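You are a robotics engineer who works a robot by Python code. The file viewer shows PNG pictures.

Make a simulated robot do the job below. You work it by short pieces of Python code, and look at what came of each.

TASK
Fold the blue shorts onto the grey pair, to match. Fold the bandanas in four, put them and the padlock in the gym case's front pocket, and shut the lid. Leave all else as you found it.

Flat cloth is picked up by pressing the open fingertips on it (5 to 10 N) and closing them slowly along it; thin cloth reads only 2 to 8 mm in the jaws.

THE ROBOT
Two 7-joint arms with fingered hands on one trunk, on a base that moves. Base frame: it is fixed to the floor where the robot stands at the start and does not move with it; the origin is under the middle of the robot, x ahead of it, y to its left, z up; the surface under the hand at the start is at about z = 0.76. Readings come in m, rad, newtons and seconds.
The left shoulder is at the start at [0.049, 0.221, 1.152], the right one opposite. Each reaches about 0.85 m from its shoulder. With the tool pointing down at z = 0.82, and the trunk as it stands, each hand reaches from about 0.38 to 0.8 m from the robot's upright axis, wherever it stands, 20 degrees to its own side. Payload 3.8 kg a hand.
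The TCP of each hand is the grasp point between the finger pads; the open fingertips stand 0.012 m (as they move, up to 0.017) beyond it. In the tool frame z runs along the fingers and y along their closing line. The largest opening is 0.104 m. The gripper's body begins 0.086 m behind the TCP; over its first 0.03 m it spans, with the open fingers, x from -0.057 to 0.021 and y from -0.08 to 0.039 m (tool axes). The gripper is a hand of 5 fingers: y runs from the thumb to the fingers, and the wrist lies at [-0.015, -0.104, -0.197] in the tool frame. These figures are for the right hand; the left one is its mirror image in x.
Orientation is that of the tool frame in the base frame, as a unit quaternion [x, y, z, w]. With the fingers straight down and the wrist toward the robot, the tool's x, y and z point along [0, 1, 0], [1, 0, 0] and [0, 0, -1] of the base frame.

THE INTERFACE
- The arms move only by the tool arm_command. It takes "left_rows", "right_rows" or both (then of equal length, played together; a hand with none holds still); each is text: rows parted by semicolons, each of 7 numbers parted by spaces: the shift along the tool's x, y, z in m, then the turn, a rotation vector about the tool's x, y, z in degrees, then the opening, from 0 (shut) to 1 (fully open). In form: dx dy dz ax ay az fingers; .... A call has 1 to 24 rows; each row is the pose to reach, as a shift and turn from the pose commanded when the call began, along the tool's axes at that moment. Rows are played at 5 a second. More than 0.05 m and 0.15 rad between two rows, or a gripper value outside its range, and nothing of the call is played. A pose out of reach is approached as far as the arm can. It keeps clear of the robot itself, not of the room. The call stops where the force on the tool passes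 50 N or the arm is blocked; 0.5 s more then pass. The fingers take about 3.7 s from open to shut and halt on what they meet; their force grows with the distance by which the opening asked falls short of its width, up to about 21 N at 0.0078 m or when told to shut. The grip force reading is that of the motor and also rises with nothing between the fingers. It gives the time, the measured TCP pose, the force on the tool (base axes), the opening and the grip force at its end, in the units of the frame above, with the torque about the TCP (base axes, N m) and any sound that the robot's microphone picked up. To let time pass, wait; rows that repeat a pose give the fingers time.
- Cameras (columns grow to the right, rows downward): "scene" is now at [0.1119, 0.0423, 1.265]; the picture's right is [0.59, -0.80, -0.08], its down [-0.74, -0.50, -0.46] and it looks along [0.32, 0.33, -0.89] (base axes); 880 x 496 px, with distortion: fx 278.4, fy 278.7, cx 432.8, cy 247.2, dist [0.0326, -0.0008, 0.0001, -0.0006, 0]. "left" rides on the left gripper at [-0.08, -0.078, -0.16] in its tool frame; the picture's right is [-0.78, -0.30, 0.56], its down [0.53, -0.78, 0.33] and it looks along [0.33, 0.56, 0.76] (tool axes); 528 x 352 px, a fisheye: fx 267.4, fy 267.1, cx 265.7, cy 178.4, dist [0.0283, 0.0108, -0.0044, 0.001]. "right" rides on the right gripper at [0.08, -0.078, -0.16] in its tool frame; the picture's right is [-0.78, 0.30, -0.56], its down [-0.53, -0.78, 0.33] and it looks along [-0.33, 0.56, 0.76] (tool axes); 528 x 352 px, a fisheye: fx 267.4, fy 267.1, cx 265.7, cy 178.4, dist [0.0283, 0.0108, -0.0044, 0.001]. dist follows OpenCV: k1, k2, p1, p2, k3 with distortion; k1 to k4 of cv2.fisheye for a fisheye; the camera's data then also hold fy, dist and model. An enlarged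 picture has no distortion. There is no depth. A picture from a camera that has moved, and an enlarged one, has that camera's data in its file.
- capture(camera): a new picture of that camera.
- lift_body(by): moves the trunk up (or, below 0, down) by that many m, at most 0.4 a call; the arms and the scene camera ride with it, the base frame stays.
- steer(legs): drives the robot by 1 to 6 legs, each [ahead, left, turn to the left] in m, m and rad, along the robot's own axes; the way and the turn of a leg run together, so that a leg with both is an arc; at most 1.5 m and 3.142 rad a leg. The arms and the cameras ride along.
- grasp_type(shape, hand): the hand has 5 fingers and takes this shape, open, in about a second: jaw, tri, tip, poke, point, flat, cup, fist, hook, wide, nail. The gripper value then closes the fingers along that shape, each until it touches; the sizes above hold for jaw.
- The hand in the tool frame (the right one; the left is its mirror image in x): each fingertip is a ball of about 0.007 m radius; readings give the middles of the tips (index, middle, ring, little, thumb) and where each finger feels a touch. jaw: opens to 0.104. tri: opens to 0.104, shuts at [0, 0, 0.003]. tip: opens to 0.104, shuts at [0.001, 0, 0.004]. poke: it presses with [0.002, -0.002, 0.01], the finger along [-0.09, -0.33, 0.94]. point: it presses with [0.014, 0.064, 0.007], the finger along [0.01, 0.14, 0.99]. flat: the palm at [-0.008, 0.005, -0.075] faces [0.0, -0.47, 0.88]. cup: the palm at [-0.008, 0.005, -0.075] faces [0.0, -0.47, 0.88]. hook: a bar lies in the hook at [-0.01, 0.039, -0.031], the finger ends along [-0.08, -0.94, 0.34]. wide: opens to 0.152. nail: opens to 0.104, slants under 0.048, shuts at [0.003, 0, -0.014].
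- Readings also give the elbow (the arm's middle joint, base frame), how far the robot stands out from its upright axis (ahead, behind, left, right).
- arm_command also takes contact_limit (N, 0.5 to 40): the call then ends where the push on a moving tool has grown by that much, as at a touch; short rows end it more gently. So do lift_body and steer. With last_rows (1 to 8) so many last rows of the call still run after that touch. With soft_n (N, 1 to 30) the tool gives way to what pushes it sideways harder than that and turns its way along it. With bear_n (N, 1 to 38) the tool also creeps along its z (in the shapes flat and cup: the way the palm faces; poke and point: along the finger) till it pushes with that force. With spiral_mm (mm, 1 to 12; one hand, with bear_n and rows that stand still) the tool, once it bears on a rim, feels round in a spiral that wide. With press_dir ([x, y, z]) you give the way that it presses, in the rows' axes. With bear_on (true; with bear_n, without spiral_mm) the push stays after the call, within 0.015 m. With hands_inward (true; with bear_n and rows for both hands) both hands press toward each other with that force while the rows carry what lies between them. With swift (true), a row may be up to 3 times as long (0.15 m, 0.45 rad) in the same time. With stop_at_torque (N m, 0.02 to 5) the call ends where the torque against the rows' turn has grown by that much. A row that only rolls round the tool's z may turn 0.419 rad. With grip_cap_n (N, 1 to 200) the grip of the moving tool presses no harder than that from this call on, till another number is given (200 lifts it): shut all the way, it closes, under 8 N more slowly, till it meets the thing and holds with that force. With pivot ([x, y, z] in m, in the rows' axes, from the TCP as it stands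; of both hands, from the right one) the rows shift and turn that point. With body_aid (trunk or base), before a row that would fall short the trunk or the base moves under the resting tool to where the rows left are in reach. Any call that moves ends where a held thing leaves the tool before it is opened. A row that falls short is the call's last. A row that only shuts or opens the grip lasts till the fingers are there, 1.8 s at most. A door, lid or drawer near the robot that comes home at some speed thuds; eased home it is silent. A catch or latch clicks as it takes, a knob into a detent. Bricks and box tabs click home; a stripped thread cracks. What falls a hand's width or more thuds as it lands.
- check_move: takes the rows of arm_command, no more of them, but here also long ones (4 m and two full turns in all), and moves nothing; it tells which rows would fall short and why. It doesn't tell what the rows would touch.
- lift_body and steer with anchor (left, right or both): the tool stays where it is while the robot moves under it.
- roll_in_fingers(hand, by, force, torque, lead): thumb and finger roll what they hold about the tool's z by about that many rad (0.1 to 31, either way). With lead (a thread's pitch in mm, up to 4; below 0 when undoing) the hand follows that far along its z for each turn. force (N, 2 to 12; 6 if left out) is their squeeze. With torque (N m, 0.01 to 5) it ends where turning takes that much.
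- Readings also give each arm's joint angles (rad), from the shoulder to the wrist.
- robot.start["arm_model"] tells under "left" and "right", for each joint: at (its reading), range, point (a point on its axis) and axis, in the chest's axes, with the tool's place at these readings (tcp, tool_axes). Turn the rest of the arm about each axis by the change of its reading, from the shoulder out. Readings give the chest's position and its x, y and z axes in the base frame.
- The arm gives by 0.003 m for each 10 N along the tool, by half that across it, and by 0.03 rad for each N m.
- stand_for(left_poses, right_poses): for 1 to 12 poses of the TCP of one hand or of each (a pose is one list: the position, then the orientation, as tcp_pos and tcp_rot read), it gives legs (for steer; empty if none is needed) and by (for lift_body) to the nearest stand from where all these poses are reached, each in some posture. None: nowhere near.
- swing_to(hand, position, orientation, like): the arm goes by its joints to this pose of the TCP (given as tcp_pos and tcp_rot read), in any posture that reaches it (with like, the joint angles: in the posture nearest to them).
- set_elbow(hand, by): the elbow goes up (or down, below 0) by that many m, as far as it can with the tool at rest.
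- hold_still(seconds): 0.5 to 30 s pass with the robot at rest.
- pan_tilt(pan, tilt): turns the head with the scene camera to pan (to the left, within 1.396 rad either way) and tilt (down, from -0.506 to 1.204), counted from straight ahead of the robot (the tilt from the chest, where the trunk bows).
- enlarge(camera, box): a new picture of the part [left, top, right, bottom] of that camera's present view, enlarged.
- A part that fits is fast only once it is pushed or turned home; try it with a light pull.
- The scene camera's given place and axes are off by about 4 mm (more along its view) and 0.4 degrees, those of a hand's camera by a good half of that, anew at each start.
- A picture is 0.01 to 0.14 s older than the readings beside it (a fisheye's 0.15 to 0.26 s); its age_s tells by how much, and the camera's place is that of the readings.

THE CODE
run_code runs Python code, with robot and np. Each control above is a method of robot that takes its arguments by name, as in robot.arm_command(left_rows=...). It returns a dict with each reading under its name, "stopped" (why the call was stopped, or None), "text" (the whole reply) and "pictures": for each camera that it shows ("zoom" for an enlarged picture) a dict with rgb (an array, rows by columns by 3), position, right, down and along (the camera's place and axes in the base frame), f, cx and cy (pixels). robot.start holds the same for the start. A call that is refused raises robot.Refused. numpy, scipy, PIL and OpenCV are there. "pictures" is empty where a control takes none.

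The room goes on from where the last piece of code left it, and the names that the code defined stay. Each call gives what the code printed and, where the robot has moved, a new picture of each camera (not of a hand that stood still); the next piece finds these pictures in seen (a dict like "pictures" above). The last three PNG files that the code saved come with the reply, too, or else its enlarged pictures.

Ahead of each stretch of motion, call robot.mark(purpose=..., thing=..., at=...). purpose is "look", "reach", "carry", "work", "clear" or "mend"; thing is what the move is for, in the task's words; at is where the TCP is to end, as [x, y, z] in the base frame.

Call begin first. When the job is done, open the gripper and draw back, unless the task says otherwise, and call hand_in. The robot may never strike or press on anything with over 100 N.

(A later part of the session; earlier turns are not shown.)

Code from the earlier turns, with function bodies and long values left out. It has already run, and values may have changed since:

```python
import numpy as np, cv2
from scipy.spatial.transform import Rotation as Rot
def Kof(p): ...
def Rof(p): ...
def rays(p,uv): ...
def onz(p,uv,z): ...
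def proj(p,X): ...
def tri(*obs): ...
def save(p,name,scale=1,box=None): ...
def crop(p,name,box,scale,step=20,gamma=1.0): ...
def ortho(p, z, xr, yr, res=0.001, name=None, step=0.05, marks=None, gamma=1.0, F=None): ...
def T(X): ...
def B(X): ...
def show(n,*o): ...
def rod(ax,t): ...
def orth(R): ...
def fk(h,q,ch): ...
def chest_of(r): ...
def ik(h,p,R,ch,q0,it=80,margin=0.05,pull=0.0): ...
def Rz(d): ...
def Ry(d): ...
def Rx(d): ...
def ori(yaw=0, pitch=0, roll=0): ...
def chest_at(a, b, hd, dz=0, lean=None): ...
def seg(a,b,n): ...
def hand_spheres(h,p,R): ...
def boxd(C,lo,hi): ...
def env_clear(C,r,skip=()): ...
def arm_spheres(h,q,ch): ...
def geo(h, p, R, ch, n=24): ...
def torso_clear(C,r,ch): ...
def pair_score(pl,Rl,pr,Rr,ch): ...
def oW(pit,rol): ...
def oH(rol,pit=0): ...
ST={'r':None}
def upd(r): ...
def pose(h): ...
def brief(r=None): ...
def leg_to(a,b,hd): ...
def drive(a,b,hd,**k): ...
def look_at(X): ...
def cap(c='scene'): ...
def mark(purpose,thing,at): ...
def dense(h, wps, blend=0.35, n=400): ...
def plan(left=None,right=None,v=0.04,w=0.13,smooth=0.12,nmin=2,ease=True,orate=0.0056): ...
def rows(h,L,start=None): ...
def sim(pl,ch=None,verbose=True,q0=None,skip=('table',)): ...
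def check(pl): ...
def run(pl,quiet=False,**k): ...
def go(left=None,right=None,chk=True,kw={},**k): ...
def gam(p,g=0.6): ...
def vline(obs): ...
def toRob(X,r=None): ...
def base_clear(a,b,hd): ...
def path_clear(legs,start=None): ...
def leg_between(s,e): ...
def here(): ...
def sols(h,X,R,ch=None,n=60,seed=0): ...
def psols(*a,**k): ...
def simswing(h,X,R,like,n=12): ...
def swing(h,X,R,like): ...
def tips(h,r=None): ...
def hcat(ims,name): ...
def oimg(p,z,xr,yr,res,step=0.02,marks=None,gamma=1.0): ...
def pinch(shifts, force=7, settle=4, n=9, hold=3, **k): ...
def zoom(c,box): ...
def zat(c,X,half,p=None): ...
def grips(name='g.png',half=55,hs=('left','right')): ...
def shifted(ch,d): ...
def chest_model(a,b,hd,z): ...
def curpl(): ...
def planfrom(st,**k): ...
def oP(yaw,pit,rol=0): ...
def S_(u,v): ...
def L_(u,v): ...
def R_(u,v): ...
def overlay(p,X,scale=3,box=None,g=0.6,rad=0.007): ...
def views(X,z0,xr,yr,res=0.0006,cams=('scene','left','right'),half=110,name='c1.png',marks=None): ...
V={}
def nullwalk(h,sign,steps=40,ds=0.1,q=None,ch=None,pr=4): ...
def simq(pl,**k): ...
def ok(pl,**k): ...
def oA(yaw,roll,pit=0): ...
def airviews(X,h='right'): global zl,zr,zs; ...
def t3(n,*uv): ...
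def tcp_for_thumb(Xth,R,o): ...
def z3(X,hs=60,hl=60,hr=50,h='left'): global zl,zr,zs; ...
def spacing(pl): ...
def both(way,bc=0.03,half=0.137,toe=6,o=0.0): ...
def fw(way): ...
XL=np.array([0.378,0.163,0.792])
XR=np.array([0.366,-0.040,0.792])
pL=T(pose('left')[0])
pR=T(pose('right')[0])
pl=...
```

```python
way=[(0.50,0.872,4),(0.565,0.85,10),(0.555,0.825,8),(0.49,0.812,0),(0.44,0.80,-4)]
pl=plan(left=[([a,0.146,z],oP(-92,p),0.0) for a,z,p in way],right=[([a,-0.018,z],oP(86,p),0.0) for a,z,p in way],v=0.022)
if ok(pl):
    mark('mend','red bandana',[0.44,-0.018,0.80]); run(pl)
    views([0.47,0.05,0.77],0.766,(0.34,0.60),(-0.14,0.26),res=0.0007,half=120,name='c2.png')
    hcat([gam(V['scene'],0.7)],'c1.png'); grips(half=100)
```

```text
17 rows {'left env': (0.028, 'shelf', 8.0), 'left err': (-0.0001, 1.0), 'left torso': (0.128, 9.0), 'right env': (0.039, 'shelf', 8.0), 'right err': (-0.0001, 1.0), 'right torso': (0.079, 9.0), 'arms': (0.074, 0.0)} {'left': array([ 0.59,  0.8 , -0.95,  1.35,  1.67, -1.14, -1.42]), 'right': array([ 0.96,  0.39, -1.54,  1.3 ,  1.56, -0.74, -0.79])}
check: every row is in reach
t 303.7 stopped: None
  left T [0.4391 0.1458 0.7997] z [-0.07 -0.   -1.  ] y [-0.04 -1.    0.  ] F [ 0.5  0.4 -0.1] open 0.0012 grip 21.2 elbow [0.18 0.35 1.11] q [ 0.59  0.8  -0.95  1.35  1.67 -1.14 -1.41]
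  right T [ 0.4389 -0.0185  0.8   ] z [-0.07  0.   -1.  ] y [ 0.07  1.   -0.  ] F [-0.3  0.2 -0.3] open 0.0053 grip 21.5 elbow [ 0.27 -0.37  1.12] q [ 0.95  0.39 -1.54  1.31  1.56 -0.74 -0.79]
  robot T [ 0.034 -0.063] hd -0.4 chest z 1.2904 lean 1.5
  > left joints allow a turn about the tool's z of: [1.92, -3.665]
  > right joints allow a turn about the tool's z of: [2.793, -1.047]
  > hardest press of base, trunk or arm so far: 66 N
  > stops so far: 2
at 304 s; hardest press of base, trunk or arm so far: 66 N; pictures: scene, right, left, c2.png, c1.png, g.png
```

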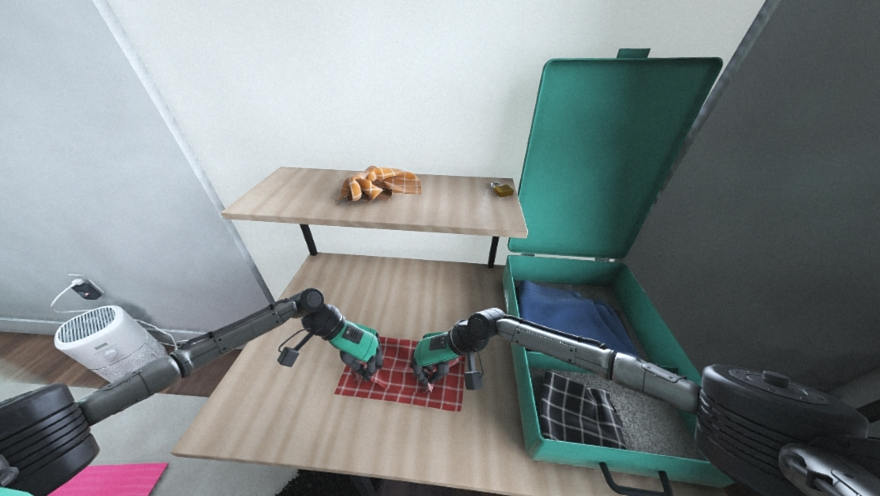

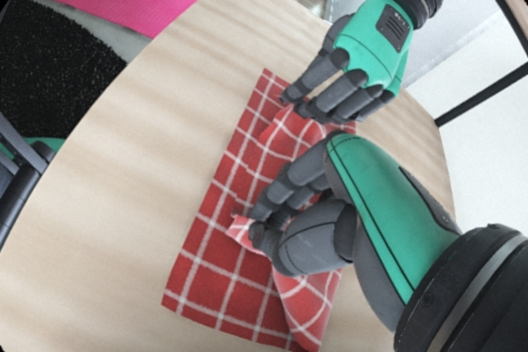

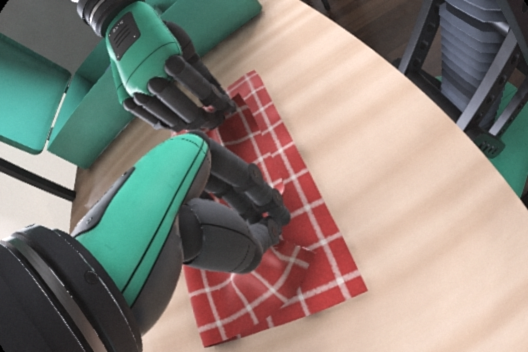

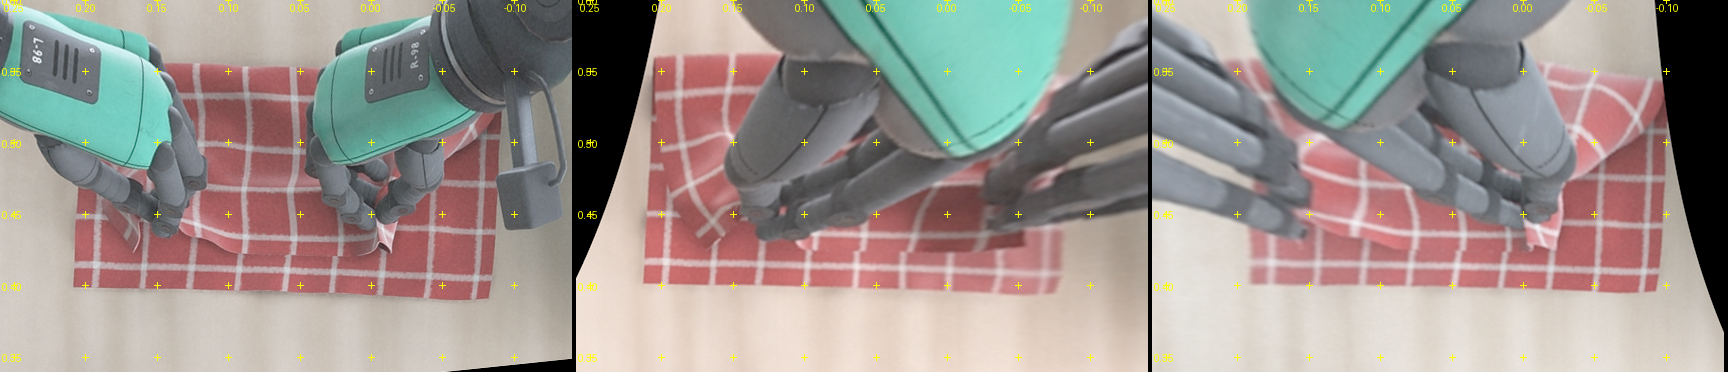

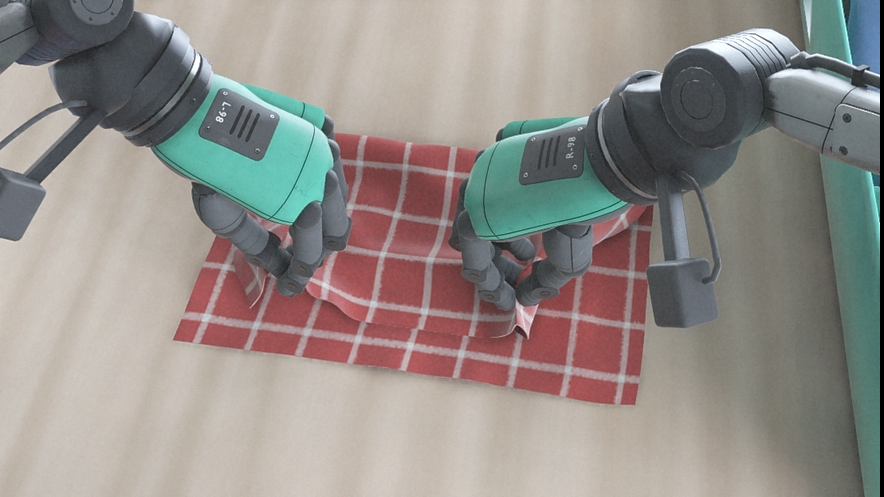

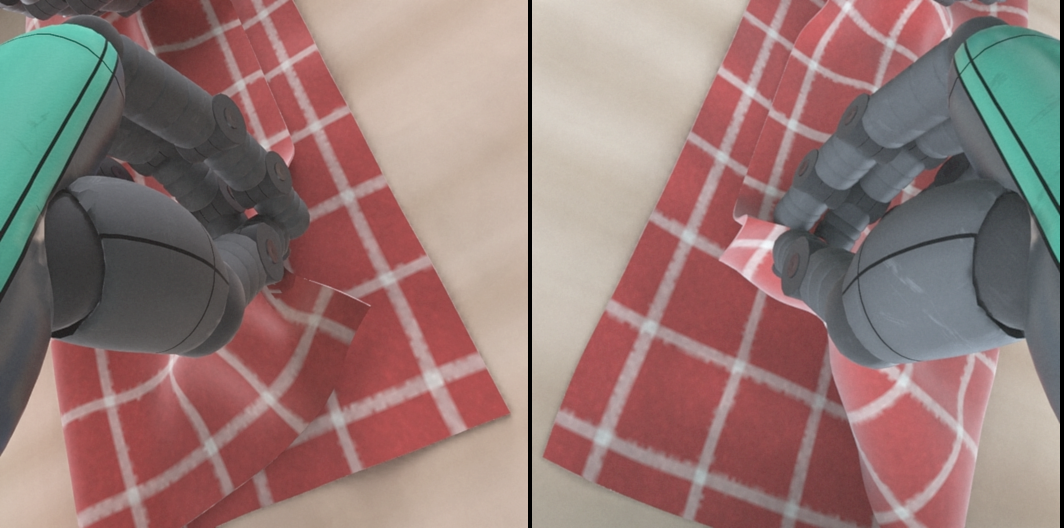

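```python
XL=np.array([0.418,0.147,0.778]); XR=np.array([0.417,-0.019,0.777])
pl=plan(left=[([0.424,0.147,0.79],oP(-92,-2),0.0),(XL,oP(-92,-2),0.0)],right=[([0.423,-0.019,0.79],oP(86,-2),0.0),(XR,oP(86,-2),0.0)],v=0.014)
mark('mend','red bandana',XR); run(pl,quiet=True)
n=10; pl={}
for h,s in (('left',[0.001,0.023,0]),('right',[-0.002,-0.024,0])):
    p,R=pose(h); s=B(s); pl[h]=[(p,R,0.0)]*2+[(p+s*(i+1)/n,R,0.052*(i+1)/n) for i in range(n)]
run(pl,bear_n=2)
views([0.47,0.05,0.77],0.766,(0.34,0.60),(-0.14,0.26),res=0.0007,half=120,name='c2.png'); grips(half=100)
```

```text
t 307.9 stopped: None
  left T [0.4196 0.1701 0.7778] z [-0.04  0.   -1.  ] y [-0.04 -1.   -0.  ] F [0.5 0.1 0.4] open 0.0508 grip 0.0 elbow [0.16 0.37 1.11] q [ 0.5   0.86 -0.92  1.37  1.68 -1.08 -1.5 ]
  right T [ 0.4154 -0.0426  0.7737] z [-0.03 -0.   -1.  ] y [ 0.07  1.   -0.01] F [-0.3 -0.1  2. ] open 0.0541 grip 0.1 elbow [ 0.26 -0.39  1.12] q [ 0.91  0.48 -1.59  1.4   1.49 -0.64 -0.77]
  robot T [ 0.034 -0.063] hd -0.4 chest z 1.2906 lean 1.5
  > left joints allow a turn about the tool's z of: [2.094, -4.189]
  > right joints allow a turn about the tool's z of: [2.618, -1.396]
  > hardest press of base, trunk or arm so far: 66 N
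  > stops so far: 2
at 308 s; hardest press of base, trunk or arm so far: 66 N; pictures: scene, right, left, c2.png, g.png
```

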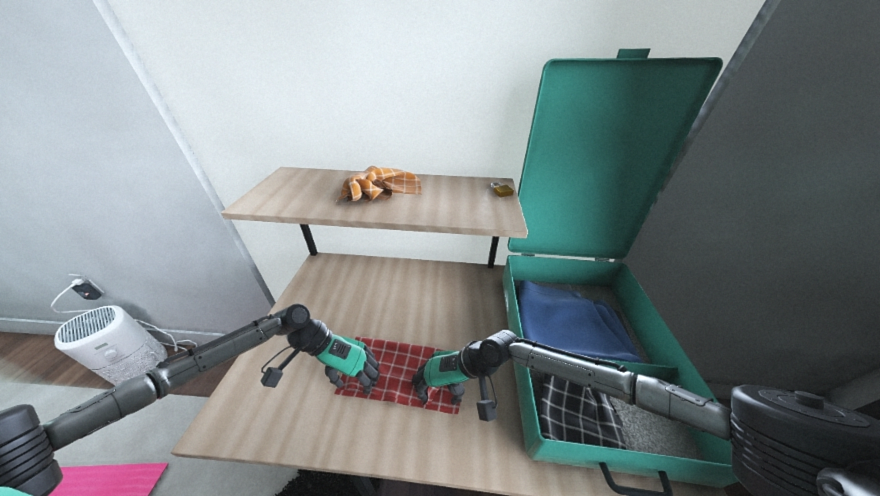

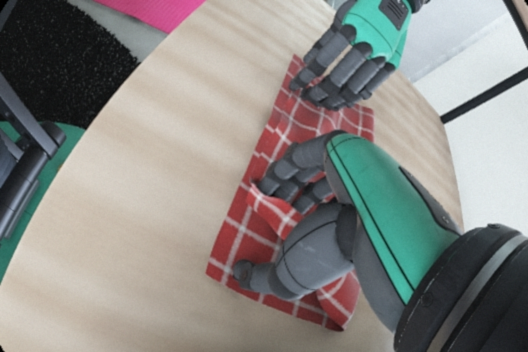

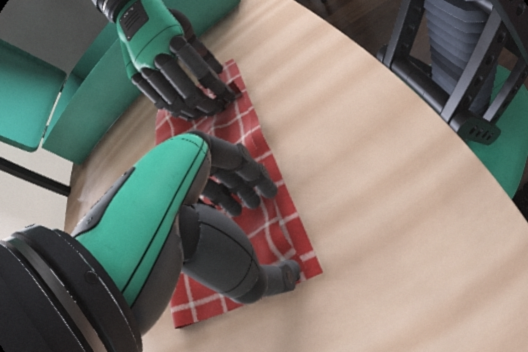

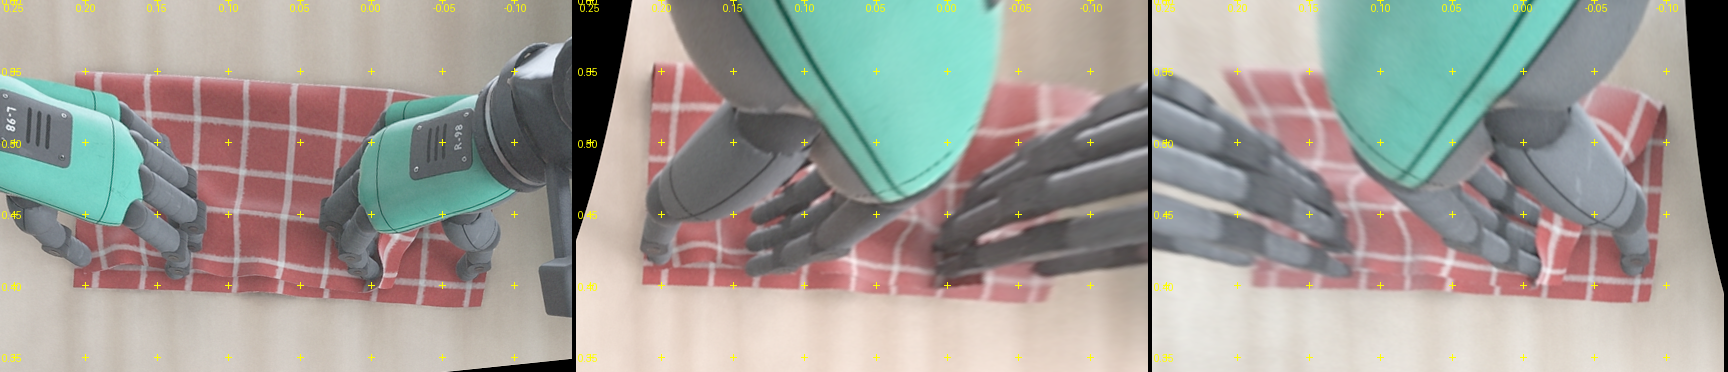

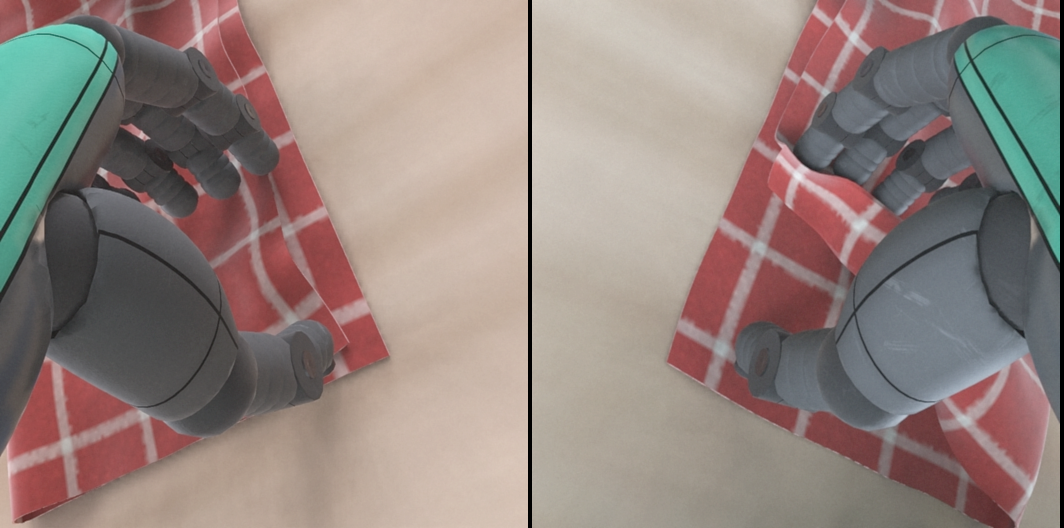

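```python
pL=T(pose('left')[0]); pR=T(pose('right')[0])
pl=plan(left=[(pL+[0,0.002,0.03],oP(-88,-2),0.052),([0.42,0.24,0.89],oP(-45,0),0.05)],right=[(pR+[0,0.002,0.02],oP(86,-2),0.054),(pR+[-0.01,-0.005,0.05],oP(70,-2),0.05)],v=0.03)
if ok(pl):
    mark('clear','red bandana',pR+[-0.01,-0.005,0.05]); run(pl)
    X=np.array([0.45,-0.04,0.775]); z3(X,70,45,110,h='right')
```

```text
10 rows {'left env': (0.144, 'shelf', 1.0), 'left err': (-0.0001, 9.0), 'left torso': (0.157, 0.0), 'right env': (0.054, 'caseL', 0.0), 'right err': (-0.0002, 8.0), 'right torso': (0.106, 0.0), 'arms': (0.123, 0.0)} {'left': array([ 0.29,  1.42, -0.8 ,  1.93,  1.53, -0.54, -0.48]), 'right': array([ 0.94,  0.62, -1.59,  1.71,  1.06, -0.64, -0.08])}
check: every row is in reach
t 310.4 stopped: None
  left T [0.4196 0.2398 0.8899] z [ 0.   -0.01 -1.  ] y [ 0.71 -0.7   0.01] F [ 0.2 -0.   0.2] open 0.0506 grip 0.1 elbow [0.09 0.45 1.23] q [ 0.27  1.42 -0.78  1.94  1.53 -0.53 -0.48]
  right T [ 0.4052 -0.0481  0.8225] z [-0.04  0.   -1.  ] y [ 0.34  0.94 -0.01] F [-0.3 -0.3 -0.3] open 0.0513 grip 0.0 elbow [ 0.25 -0.43  1.13] q [ 0.94  0.62 -1.58  1.7   1.08 -0.64 -0.1 ]
  robot T [ 0.034 -0.063] hd -0.4 chest z 1.2909 lean 1.5
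  > left joints allow a turn about the tool's z of: [2.967, 0.0]
  > right joints allow a turn about the tool's z of: [2.443, -2.793]
  > hardest press of base, trunk or arm so far: 66 N
  > stops so far: 2
[[ 0.4105 -0.0154  0.8181]
 [ 0.4267 -0.0209  0.8179]
 [ 0.3934 -0.08    0.8192]]
[[366.0, 297.0], [387.0, 253.0], [553.0, 368.0]] [ 0.131 -0.05   1.435]
[[314.0, 235.0], [259.0, 232.0], [445.0, 20.0]] [0.307 0.239 1.049]
[[236.0, 142.0], [269.0, 163.0], [191.0, 310.0]] [ 0.309 -0.095  0.987]
at 310 s; hardest press of base, trunk or arm so far: 66 N; pictures: scene, right, left, c1.png, c2.png, c3.png
```

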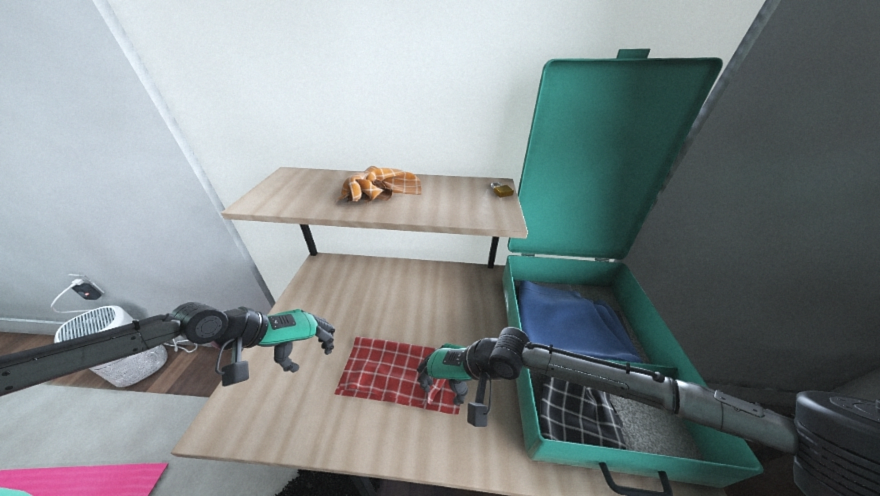

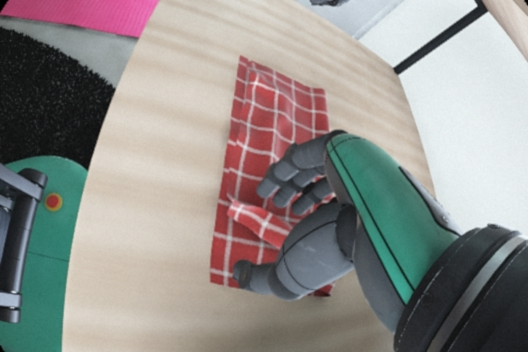

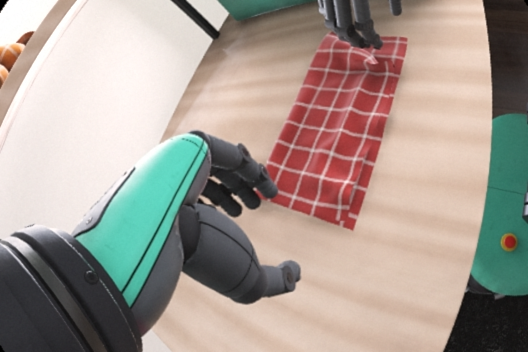

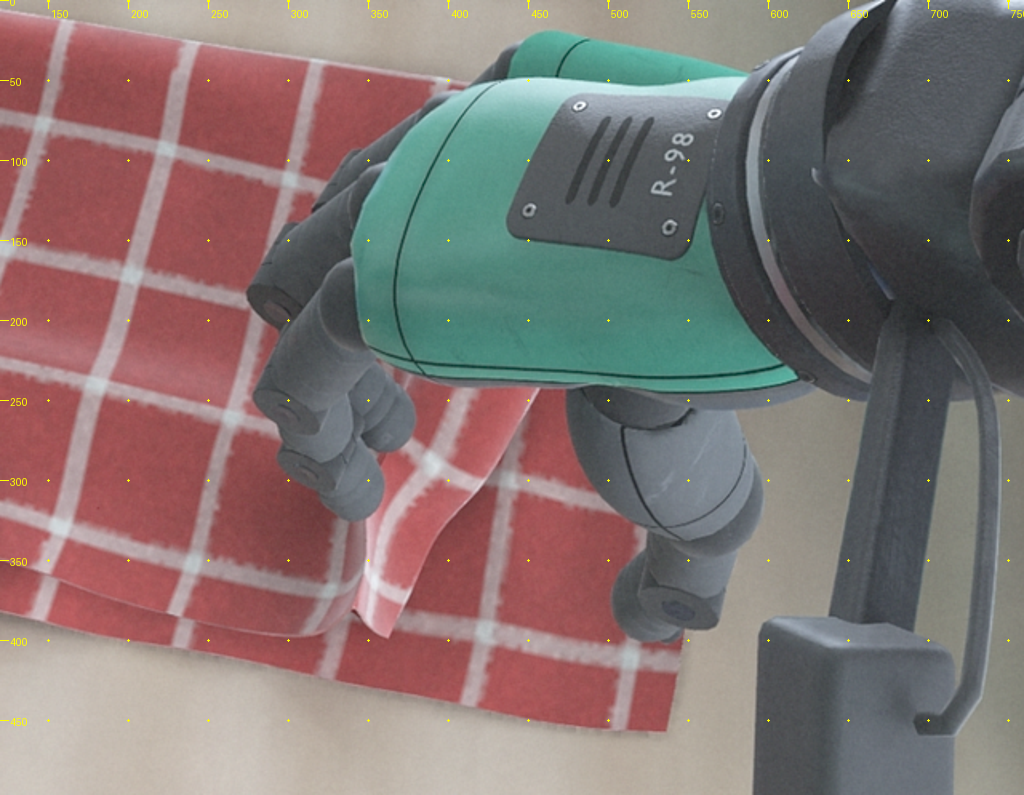

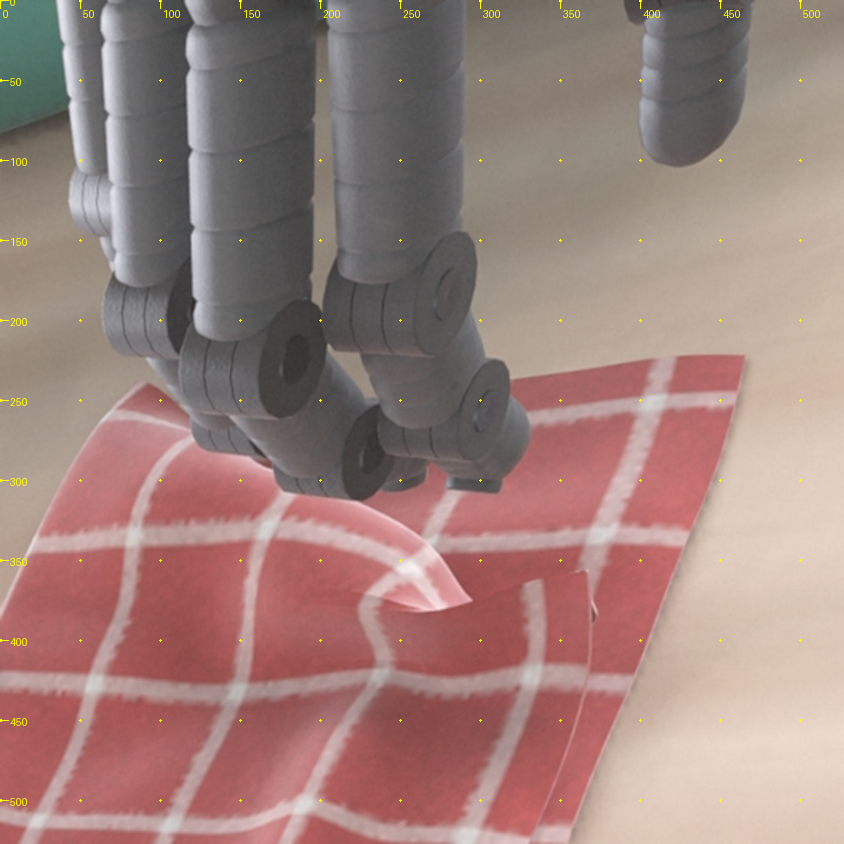

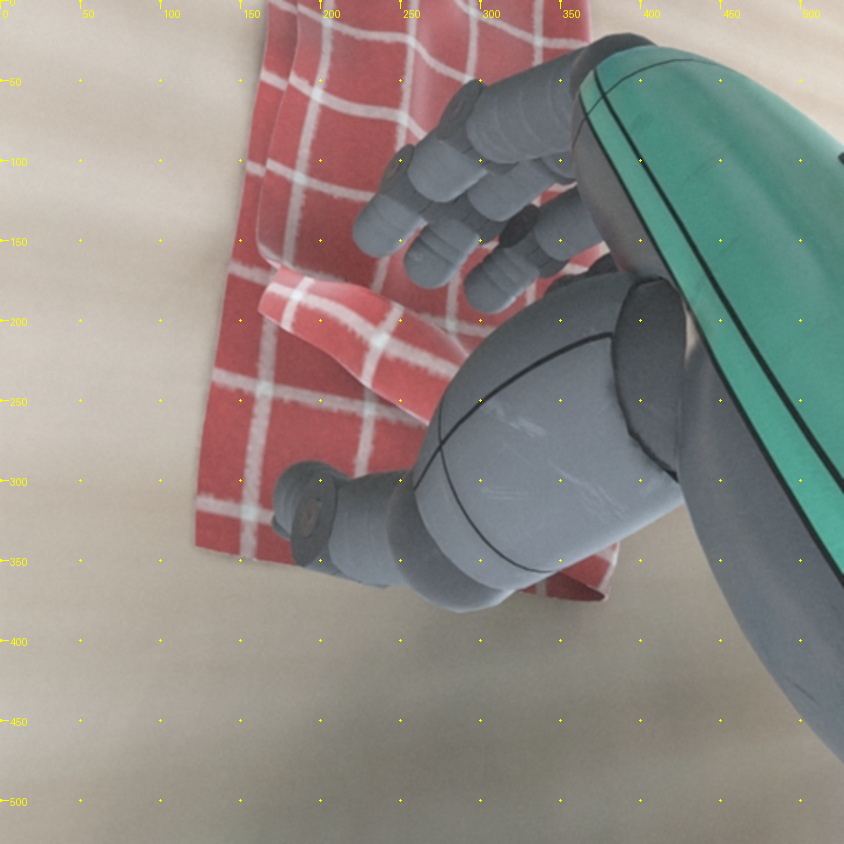

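```python
t3('corner',(362,397),None,(162,193)); t3('x11',(353,365),None,(188,181)); t3('side1',(370,373),None,(181,206))
t3('x12',(391,290),None,(237,213)); t3('side2',(420,303),None,(228,240)); t3('top end',(341,381),None,(175,165))
t3('bottom corner',(536,456),None,(122,340)); t3('bottom x',(422,394),None,(166,243))
t3('wall x3',(328,366),(333,422),(181,160)); t3('crest',(343,375),(365,356),None); t3('tip bit',(362,397),(370,385),(162,193))
t3('x22',None,(255,355),(250,190))
a=zat('scene',[0.42,-0.025,0.778],28); b=zat('right',[0.42,-0.025,0.778],44); c=zat('left',[0.42,-0.025,0.778],30)
hcat([gam(a,0.7)[:, 150:730],gam(b,0.7),gam(c,0.7)],'c1.png')
```

```text
corner [ 0.4167 -0.0128  0.7274] [0.002, 0.002]
x11 [ 0.4214 -0.0097  0.7463] [0.0033, 0.0033]
side1 [ 0.4312 -0.015   0.7179] [0.0036, 0.0036]
x12 [ 0.4486 -0.0224  0.7506] [0.0038, 0.0038]
side2 [ 0.451  -0.0338  0.7373] [0.0041, 0.0041]
top end [ 0.4106 -0.0061  0.755 ] [0.0023, 0.0023]
bottom corner [ 0.4435 -0.0834  0.6174] [0.0008, 0.0008]
bottom x [ 0.4277 -0.0353  0.7106] [0.0027, 0.0027]
wall x3 [ 0.4128 -0.0026  0.7583] [0.0023, 0.0007, 0.0023]
crest [ 0.4009 -0.0079  0.7792] [0.0005, 0.0005]
tip bit [ 0.4059 -0.018   0.754 ] [0.0044, 0.0011, 0.0036]
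x22 [ 0.44   -0.0192  0.776 ] [0.0037, 0.0037]
at 310 s; hardest press of base, trunk or arm so far: 66 N; pictures: c1.png
```

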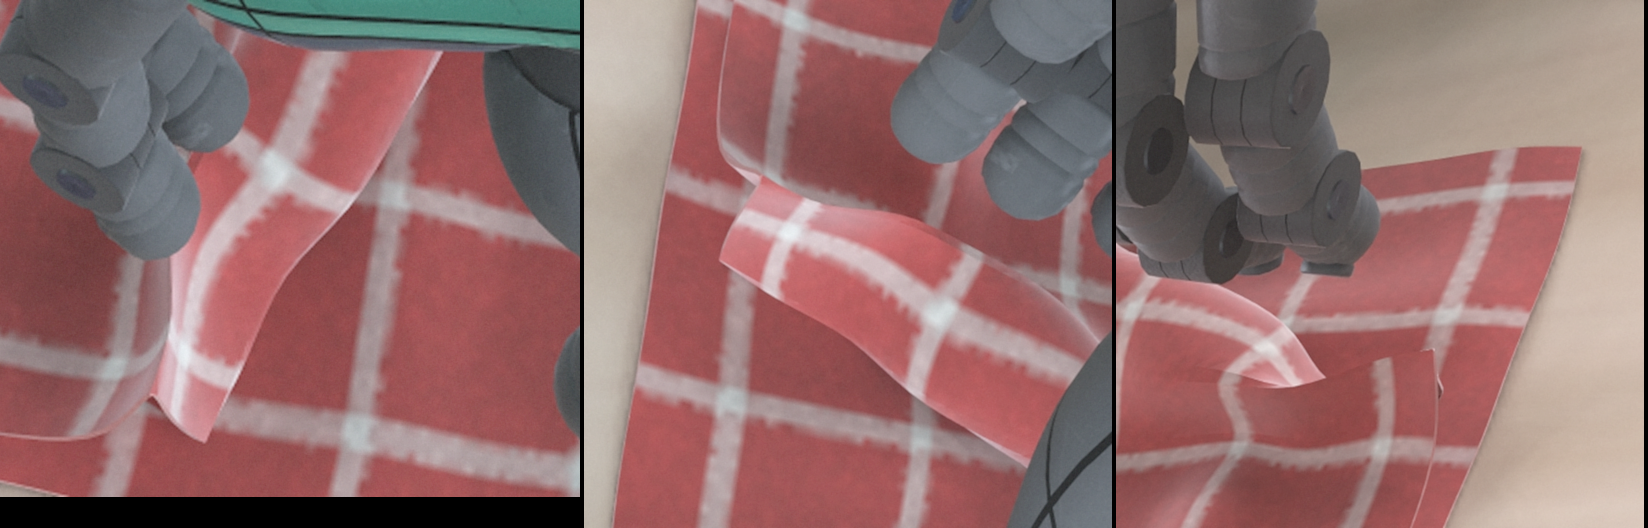

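```python
p=zat('right',[0.44,-0.04,0.77],130); s=zat('scene',[0.44,-0.03,0.77],70)
hcat([oimg(p,0.772,(0.38,0.50),(-0.11,0.03),0.00025,step=0.02,gamma=0.6),oimg(s,0.772,(0.38,0.50),(-0.11,0.03),0.00025,step=0.02,gamma=0.6)],'c1.png')
```

```text
at 310 s; hardest press of base, trunk or arm so far: 66 N; pictures: c1.png
```

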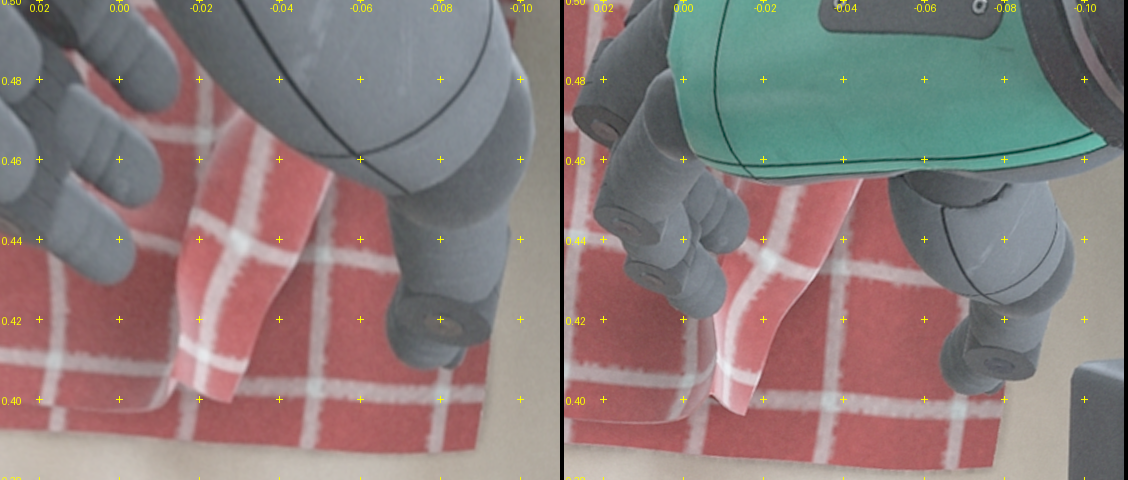

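```python
def tcp_for_index(X,R,o,h='right'): return np.array(X)-T(R@np.array([0.006 if h=='right' else -0.006,o/2+0.007,0.004]))
Ra=oP(70,0,-9); Rb=oP(84,0,-9); o=0.04
Xa=tcp_for_index([0.413,-0.026,0.775],Ra,o); Xb=tcp_for_index([0.406,-0.085,0.772],Rb,o)
XL=np.array([0.465,0.145,0.776])
pl=plan(left=[(XL+[-0.005,0.015,0.03],oP(-55,0),0.05),(XL,oP(-55,0),0.05)],right=[(Xa+[0,0,0.025],Ra,o),(Xa,Ra,o)],v=0.022)
if ok(pl):
    mark('mend','red bandana',Xb); run(pl,contact_limit=6)
    pL,RL_=pose('left'); pr,Rr_=pose('right'); n=10
    from scipy.spatial.transform import Slerp
    sl=Slerp([0,1],Rot.from_matrix([Rr_,Rb])); d=B(Xb-Xa); d[2]=0
    pl={'left':[(pL,RL_,0.05)]*(n+4),'right':[(pr,Rr_,o)]*4+[(pr+d*(i+1)/n,sl((i+1)/n).as_matrix(),o) for i in range(n)]}
    run(pl,bear_n=2.5)
    p=zat('right',[0.44,-0.05,0.77],130); s=zat('scene',[0.44,-0.03,0.77],70); l=zat('left',[0.44,-0.05,0.77],60)
    hcat([gam(p,0.7),gam(s,0.7),gam(l,0.7)],'c1.png')
```

```text
10 rows {'left env': (0.168, 'shelf', 6.0), 'left err': (-0.0, 0.0), 'left torso': (0.158, 9.0), 'right env': (0.079, 'caseL', 8.0), 'right err': (-0.0001, 1.0), 'right torso': (0.111, 8.0), 'arms': (0.118, 9.0)} {'left': array([ 0.41,  0.87, -0.91,  1.52,  1.33, -0.66, -0.7 ]), 'right': array([ 0.92,  0.51, -1.63,  1.6 ,  0.89, -0.73,  0.  ])}
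check: every row is in reach
t 317.4 stopped: None
  left T [0.464  0.145  0.7758] z [-0.  0. -1.] y [ 0.57 -0.82 -0.  ] F [ 0.   0.1 -0.3] open 0.0506 grip 0.0 elbow [0.15 0.37 1.11] q [ 0.41  0.87 -0.9   1.52  1.33 -0.66 -0.7 ]
  right T [ 0.4095 -0.0527  0.7835] z [ 0.   -0.16 -0.99] y [ 0.35  0.93 -0.15] F [-0.1 -0.3  0.6] open 0.0407 grip 0.1 elbow [ 0.26 -0.4   1.12] q [ 0.92  0.52 -1.62  1.6   0.87 -0.74  0.01]
  robot T [ 0.034 -0.063] hd -0.4 chest z 1.2909 lean 1.5
  > left joints allow a turn about the tool's z of: [2.443, -4.014]
  > right joints allow a turn about the tool's z of: [2.269, -1.92]
  > hardest press of base, trunk or arm so far: 66 N
  > stops so far: 2
t 320.6 stopped: None
  left T [0.4639 0.1447 0.7748] z [-0.  0. -1.] y [ 0.57 -0.82 -0.  ] F [-0.  -0.2  1.3] open 0.0508 grip 0.0 elbow [0.15 0.37 1.11] q [ 0.41  0.87 -0.9   1.52  1.33 -0.66 -0.71]
  right T [ 0.41   -0.1125  0.7772] z [-0.   -0.15 -0.99] y [ 0.1   0.98 -0.15] F [0.1 0.9 1.2] open 0.0403 grip 0.0 elbow [ 0.25 -0.43  1.14] q [ 0.97  0.64 -1.65  1.56  1.31 -0.69 -0.58]
  robot T [ 0.034 -0.063] hd -0.4 chest z 1.2908 lean 1.4
  > left joints allow a turn about the tool's z of: [2.443, -4.014]
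  > right joints allow a turn about the tool's z of: [2.967, -2.443]
  > hardest press of base, trunk or arm so far: 66 N
  > stops so far: 2
at 321 s; hardest press of base, trunk or arm so far: 66 N; pictures: scene, right, left, c1.png
```

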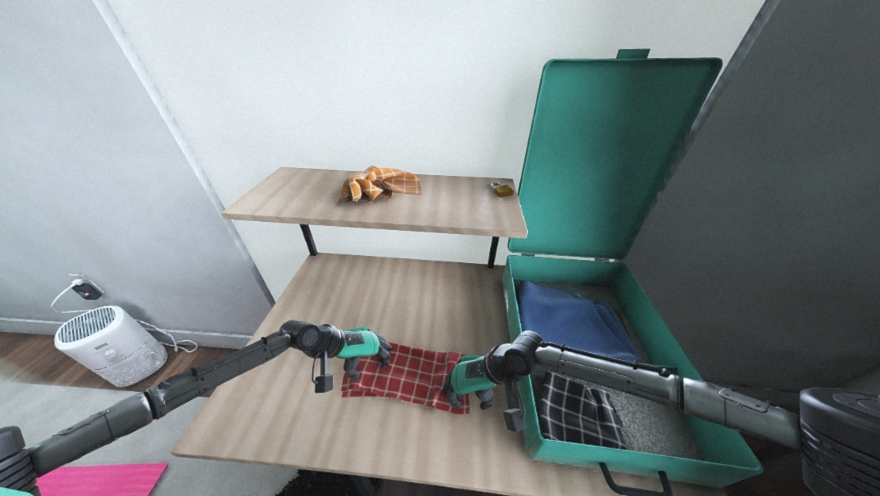

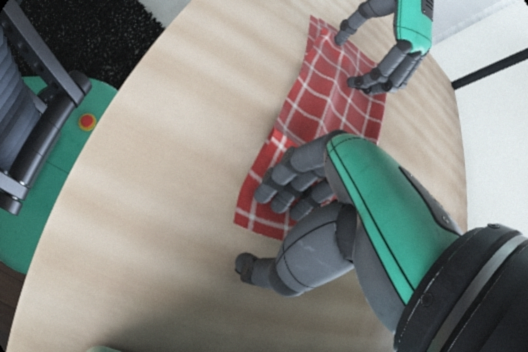

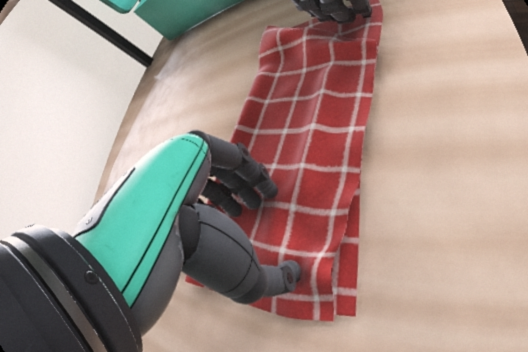

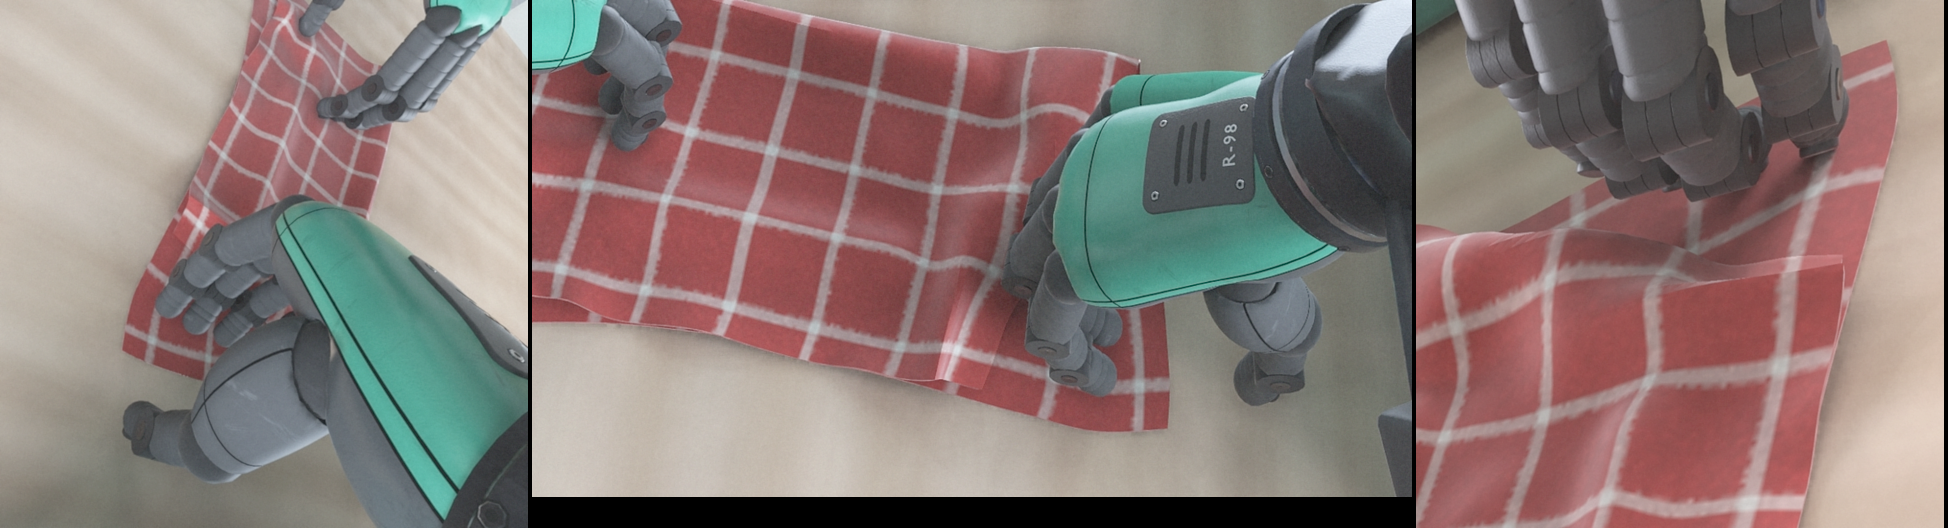

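```python
X=[0.42,-0.035,0.775]
a=zat('scene',X,26); b=zat('right',X,36); c=zat('left',X,26)
hcat([gam(a,0.7)[:, 150:730],gam(b,0.7),gam(c,0.7)],'c1.png')
views([0.47,0.03,0.77],0.766,(0.34,0.60),(-0.16,0.24),res=0.0007,half=120,name='c2.png')
```

```text
at 321 s; hardest press of base, trunk or arm so far: 66 N; pictures: c1.png, c2.png
```

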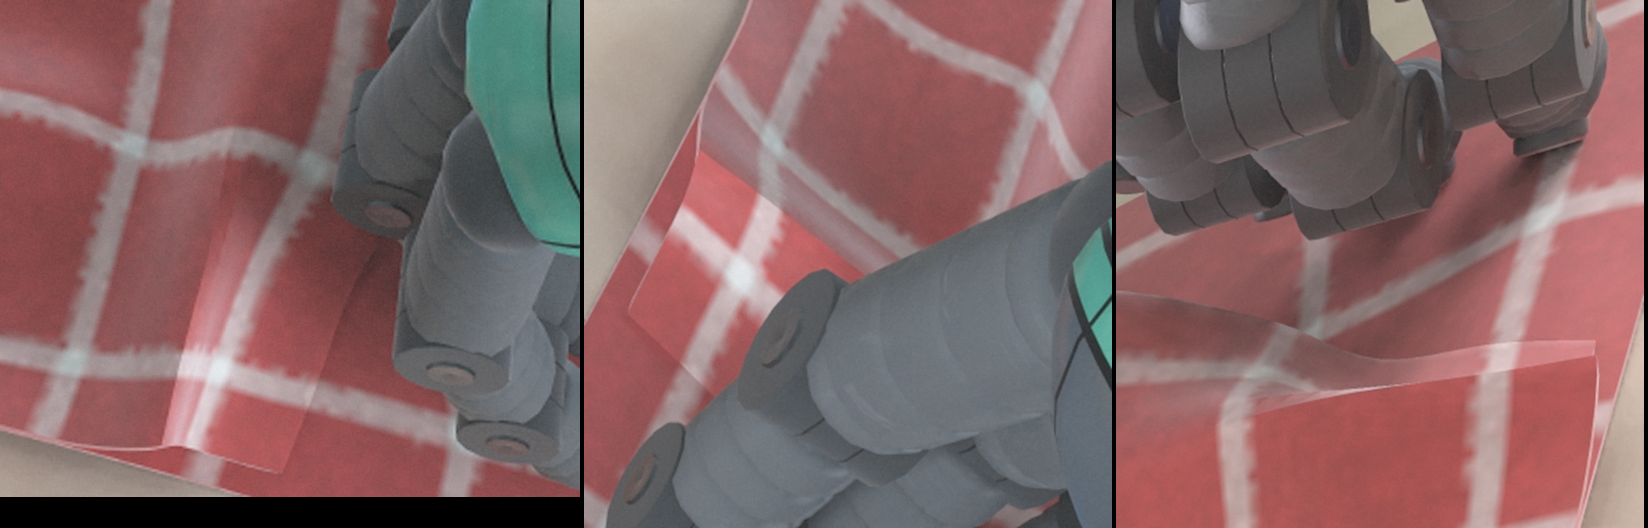

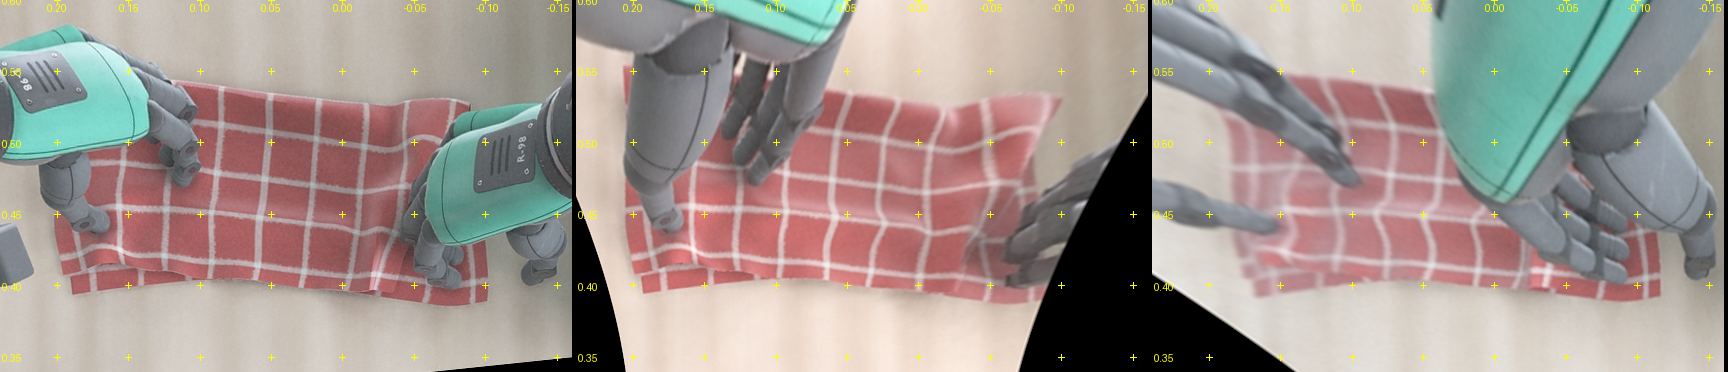

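```python
pL=T(pose('left')[0]); pR=T(pose('right')[0])
XR=np.array([0.468,0.044,0.795])
pl=plan(left=[(pL+[0,0.003,0.03],oP(-55,0),0.05),([0.47,0.27,0.90],oP(-25,5),0.05),([0.49,0.32,0.98],oP(-5,10),0.05)],
        right=[(pR+[0,0,0.028],oP(84,0,-7),0.042),([0.45,-0.01,0.815],oP(86,0,-2),0.055),(XR,oP(87,0),0.06)],v=0.032)
if ok(pl):
    mark('reach','red bandana',XR-[0,0,0.02]); run(pl)
    p=zat('right',XR-[0,0,0.025],150); tr=tips('right'); s=zat('scene',[0.47,0.05,0.77],120)
    hcat([oimg(p,0.767,(0.37,0.57),(-0.13,0.22),0.0005,step=0.02,gamma=0.6,marks=[tuple(t[:2]) for t in tr[[0,1,2,4]]]),oimg(s,0.767,(0.37,0.57),(-0.13,0.22),0.0005,step=0.02,gamma=0.6)],'c1.png')
```

```text
12 rows {'left env': (0.103, 'shelf', 10.0), 'left err': (-0.0, 0.0), 'left torso': (0.158, 0.0), 'right env': (0.029, 'caseL', 0.0), 'right err': (-0.0002, 1.0), 'right torso': (0.063, 11.0), 'arms': (0.173, 0.0)} {'left': array([ 0.14,  1.62, -0.56,  2.03,  0.73, -0.47,  0.89]), 'right': array([ 0.97,  0.16, -1.54,  1.06,  1.54, -0.71, -0.84])}
check: every row is in reach
t 323.5 stopped: None
  left T [0.4897 0.3213 0.9798] z [ 0.17  0.   -0.99] y [ 0.98 -0.08  0.17] F [0.3 0.5 0.2] open 0.0506 grip 0.0 elbow [0.08 0.45 1.29] q [ 0.12  1.63 -0.54  2.03  0.73 -0.47  0.91]
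  right T [0.4678 0.0439 0.7945] z [ 0. -0. -1.] y [ 0.05  1.   -0.  ] F [0.1 0.1 0. ] open 0.0596 grip 0.0 elbow [ 0.29 -0.3   1.12] q [ 0.96  0.16 -1.52  1.06  1.52 -0.72 -0.83]
  robot T [ 0.034 -0.063] hd -0.4 chest z 1.29 lean 1.5
  > left joints allow a turn about the tool's z of: [0.0, -2.443]
  > right joints allow a turn about the tool's z of: [0.175, -0.524]
  > hardest press of base, trunk or arm so far: 66 N
  > stops so far: 2
at 323 s; hardest press of base, trunk or arm so far: 66 N; pictures: scene, right, left, c1.png
```

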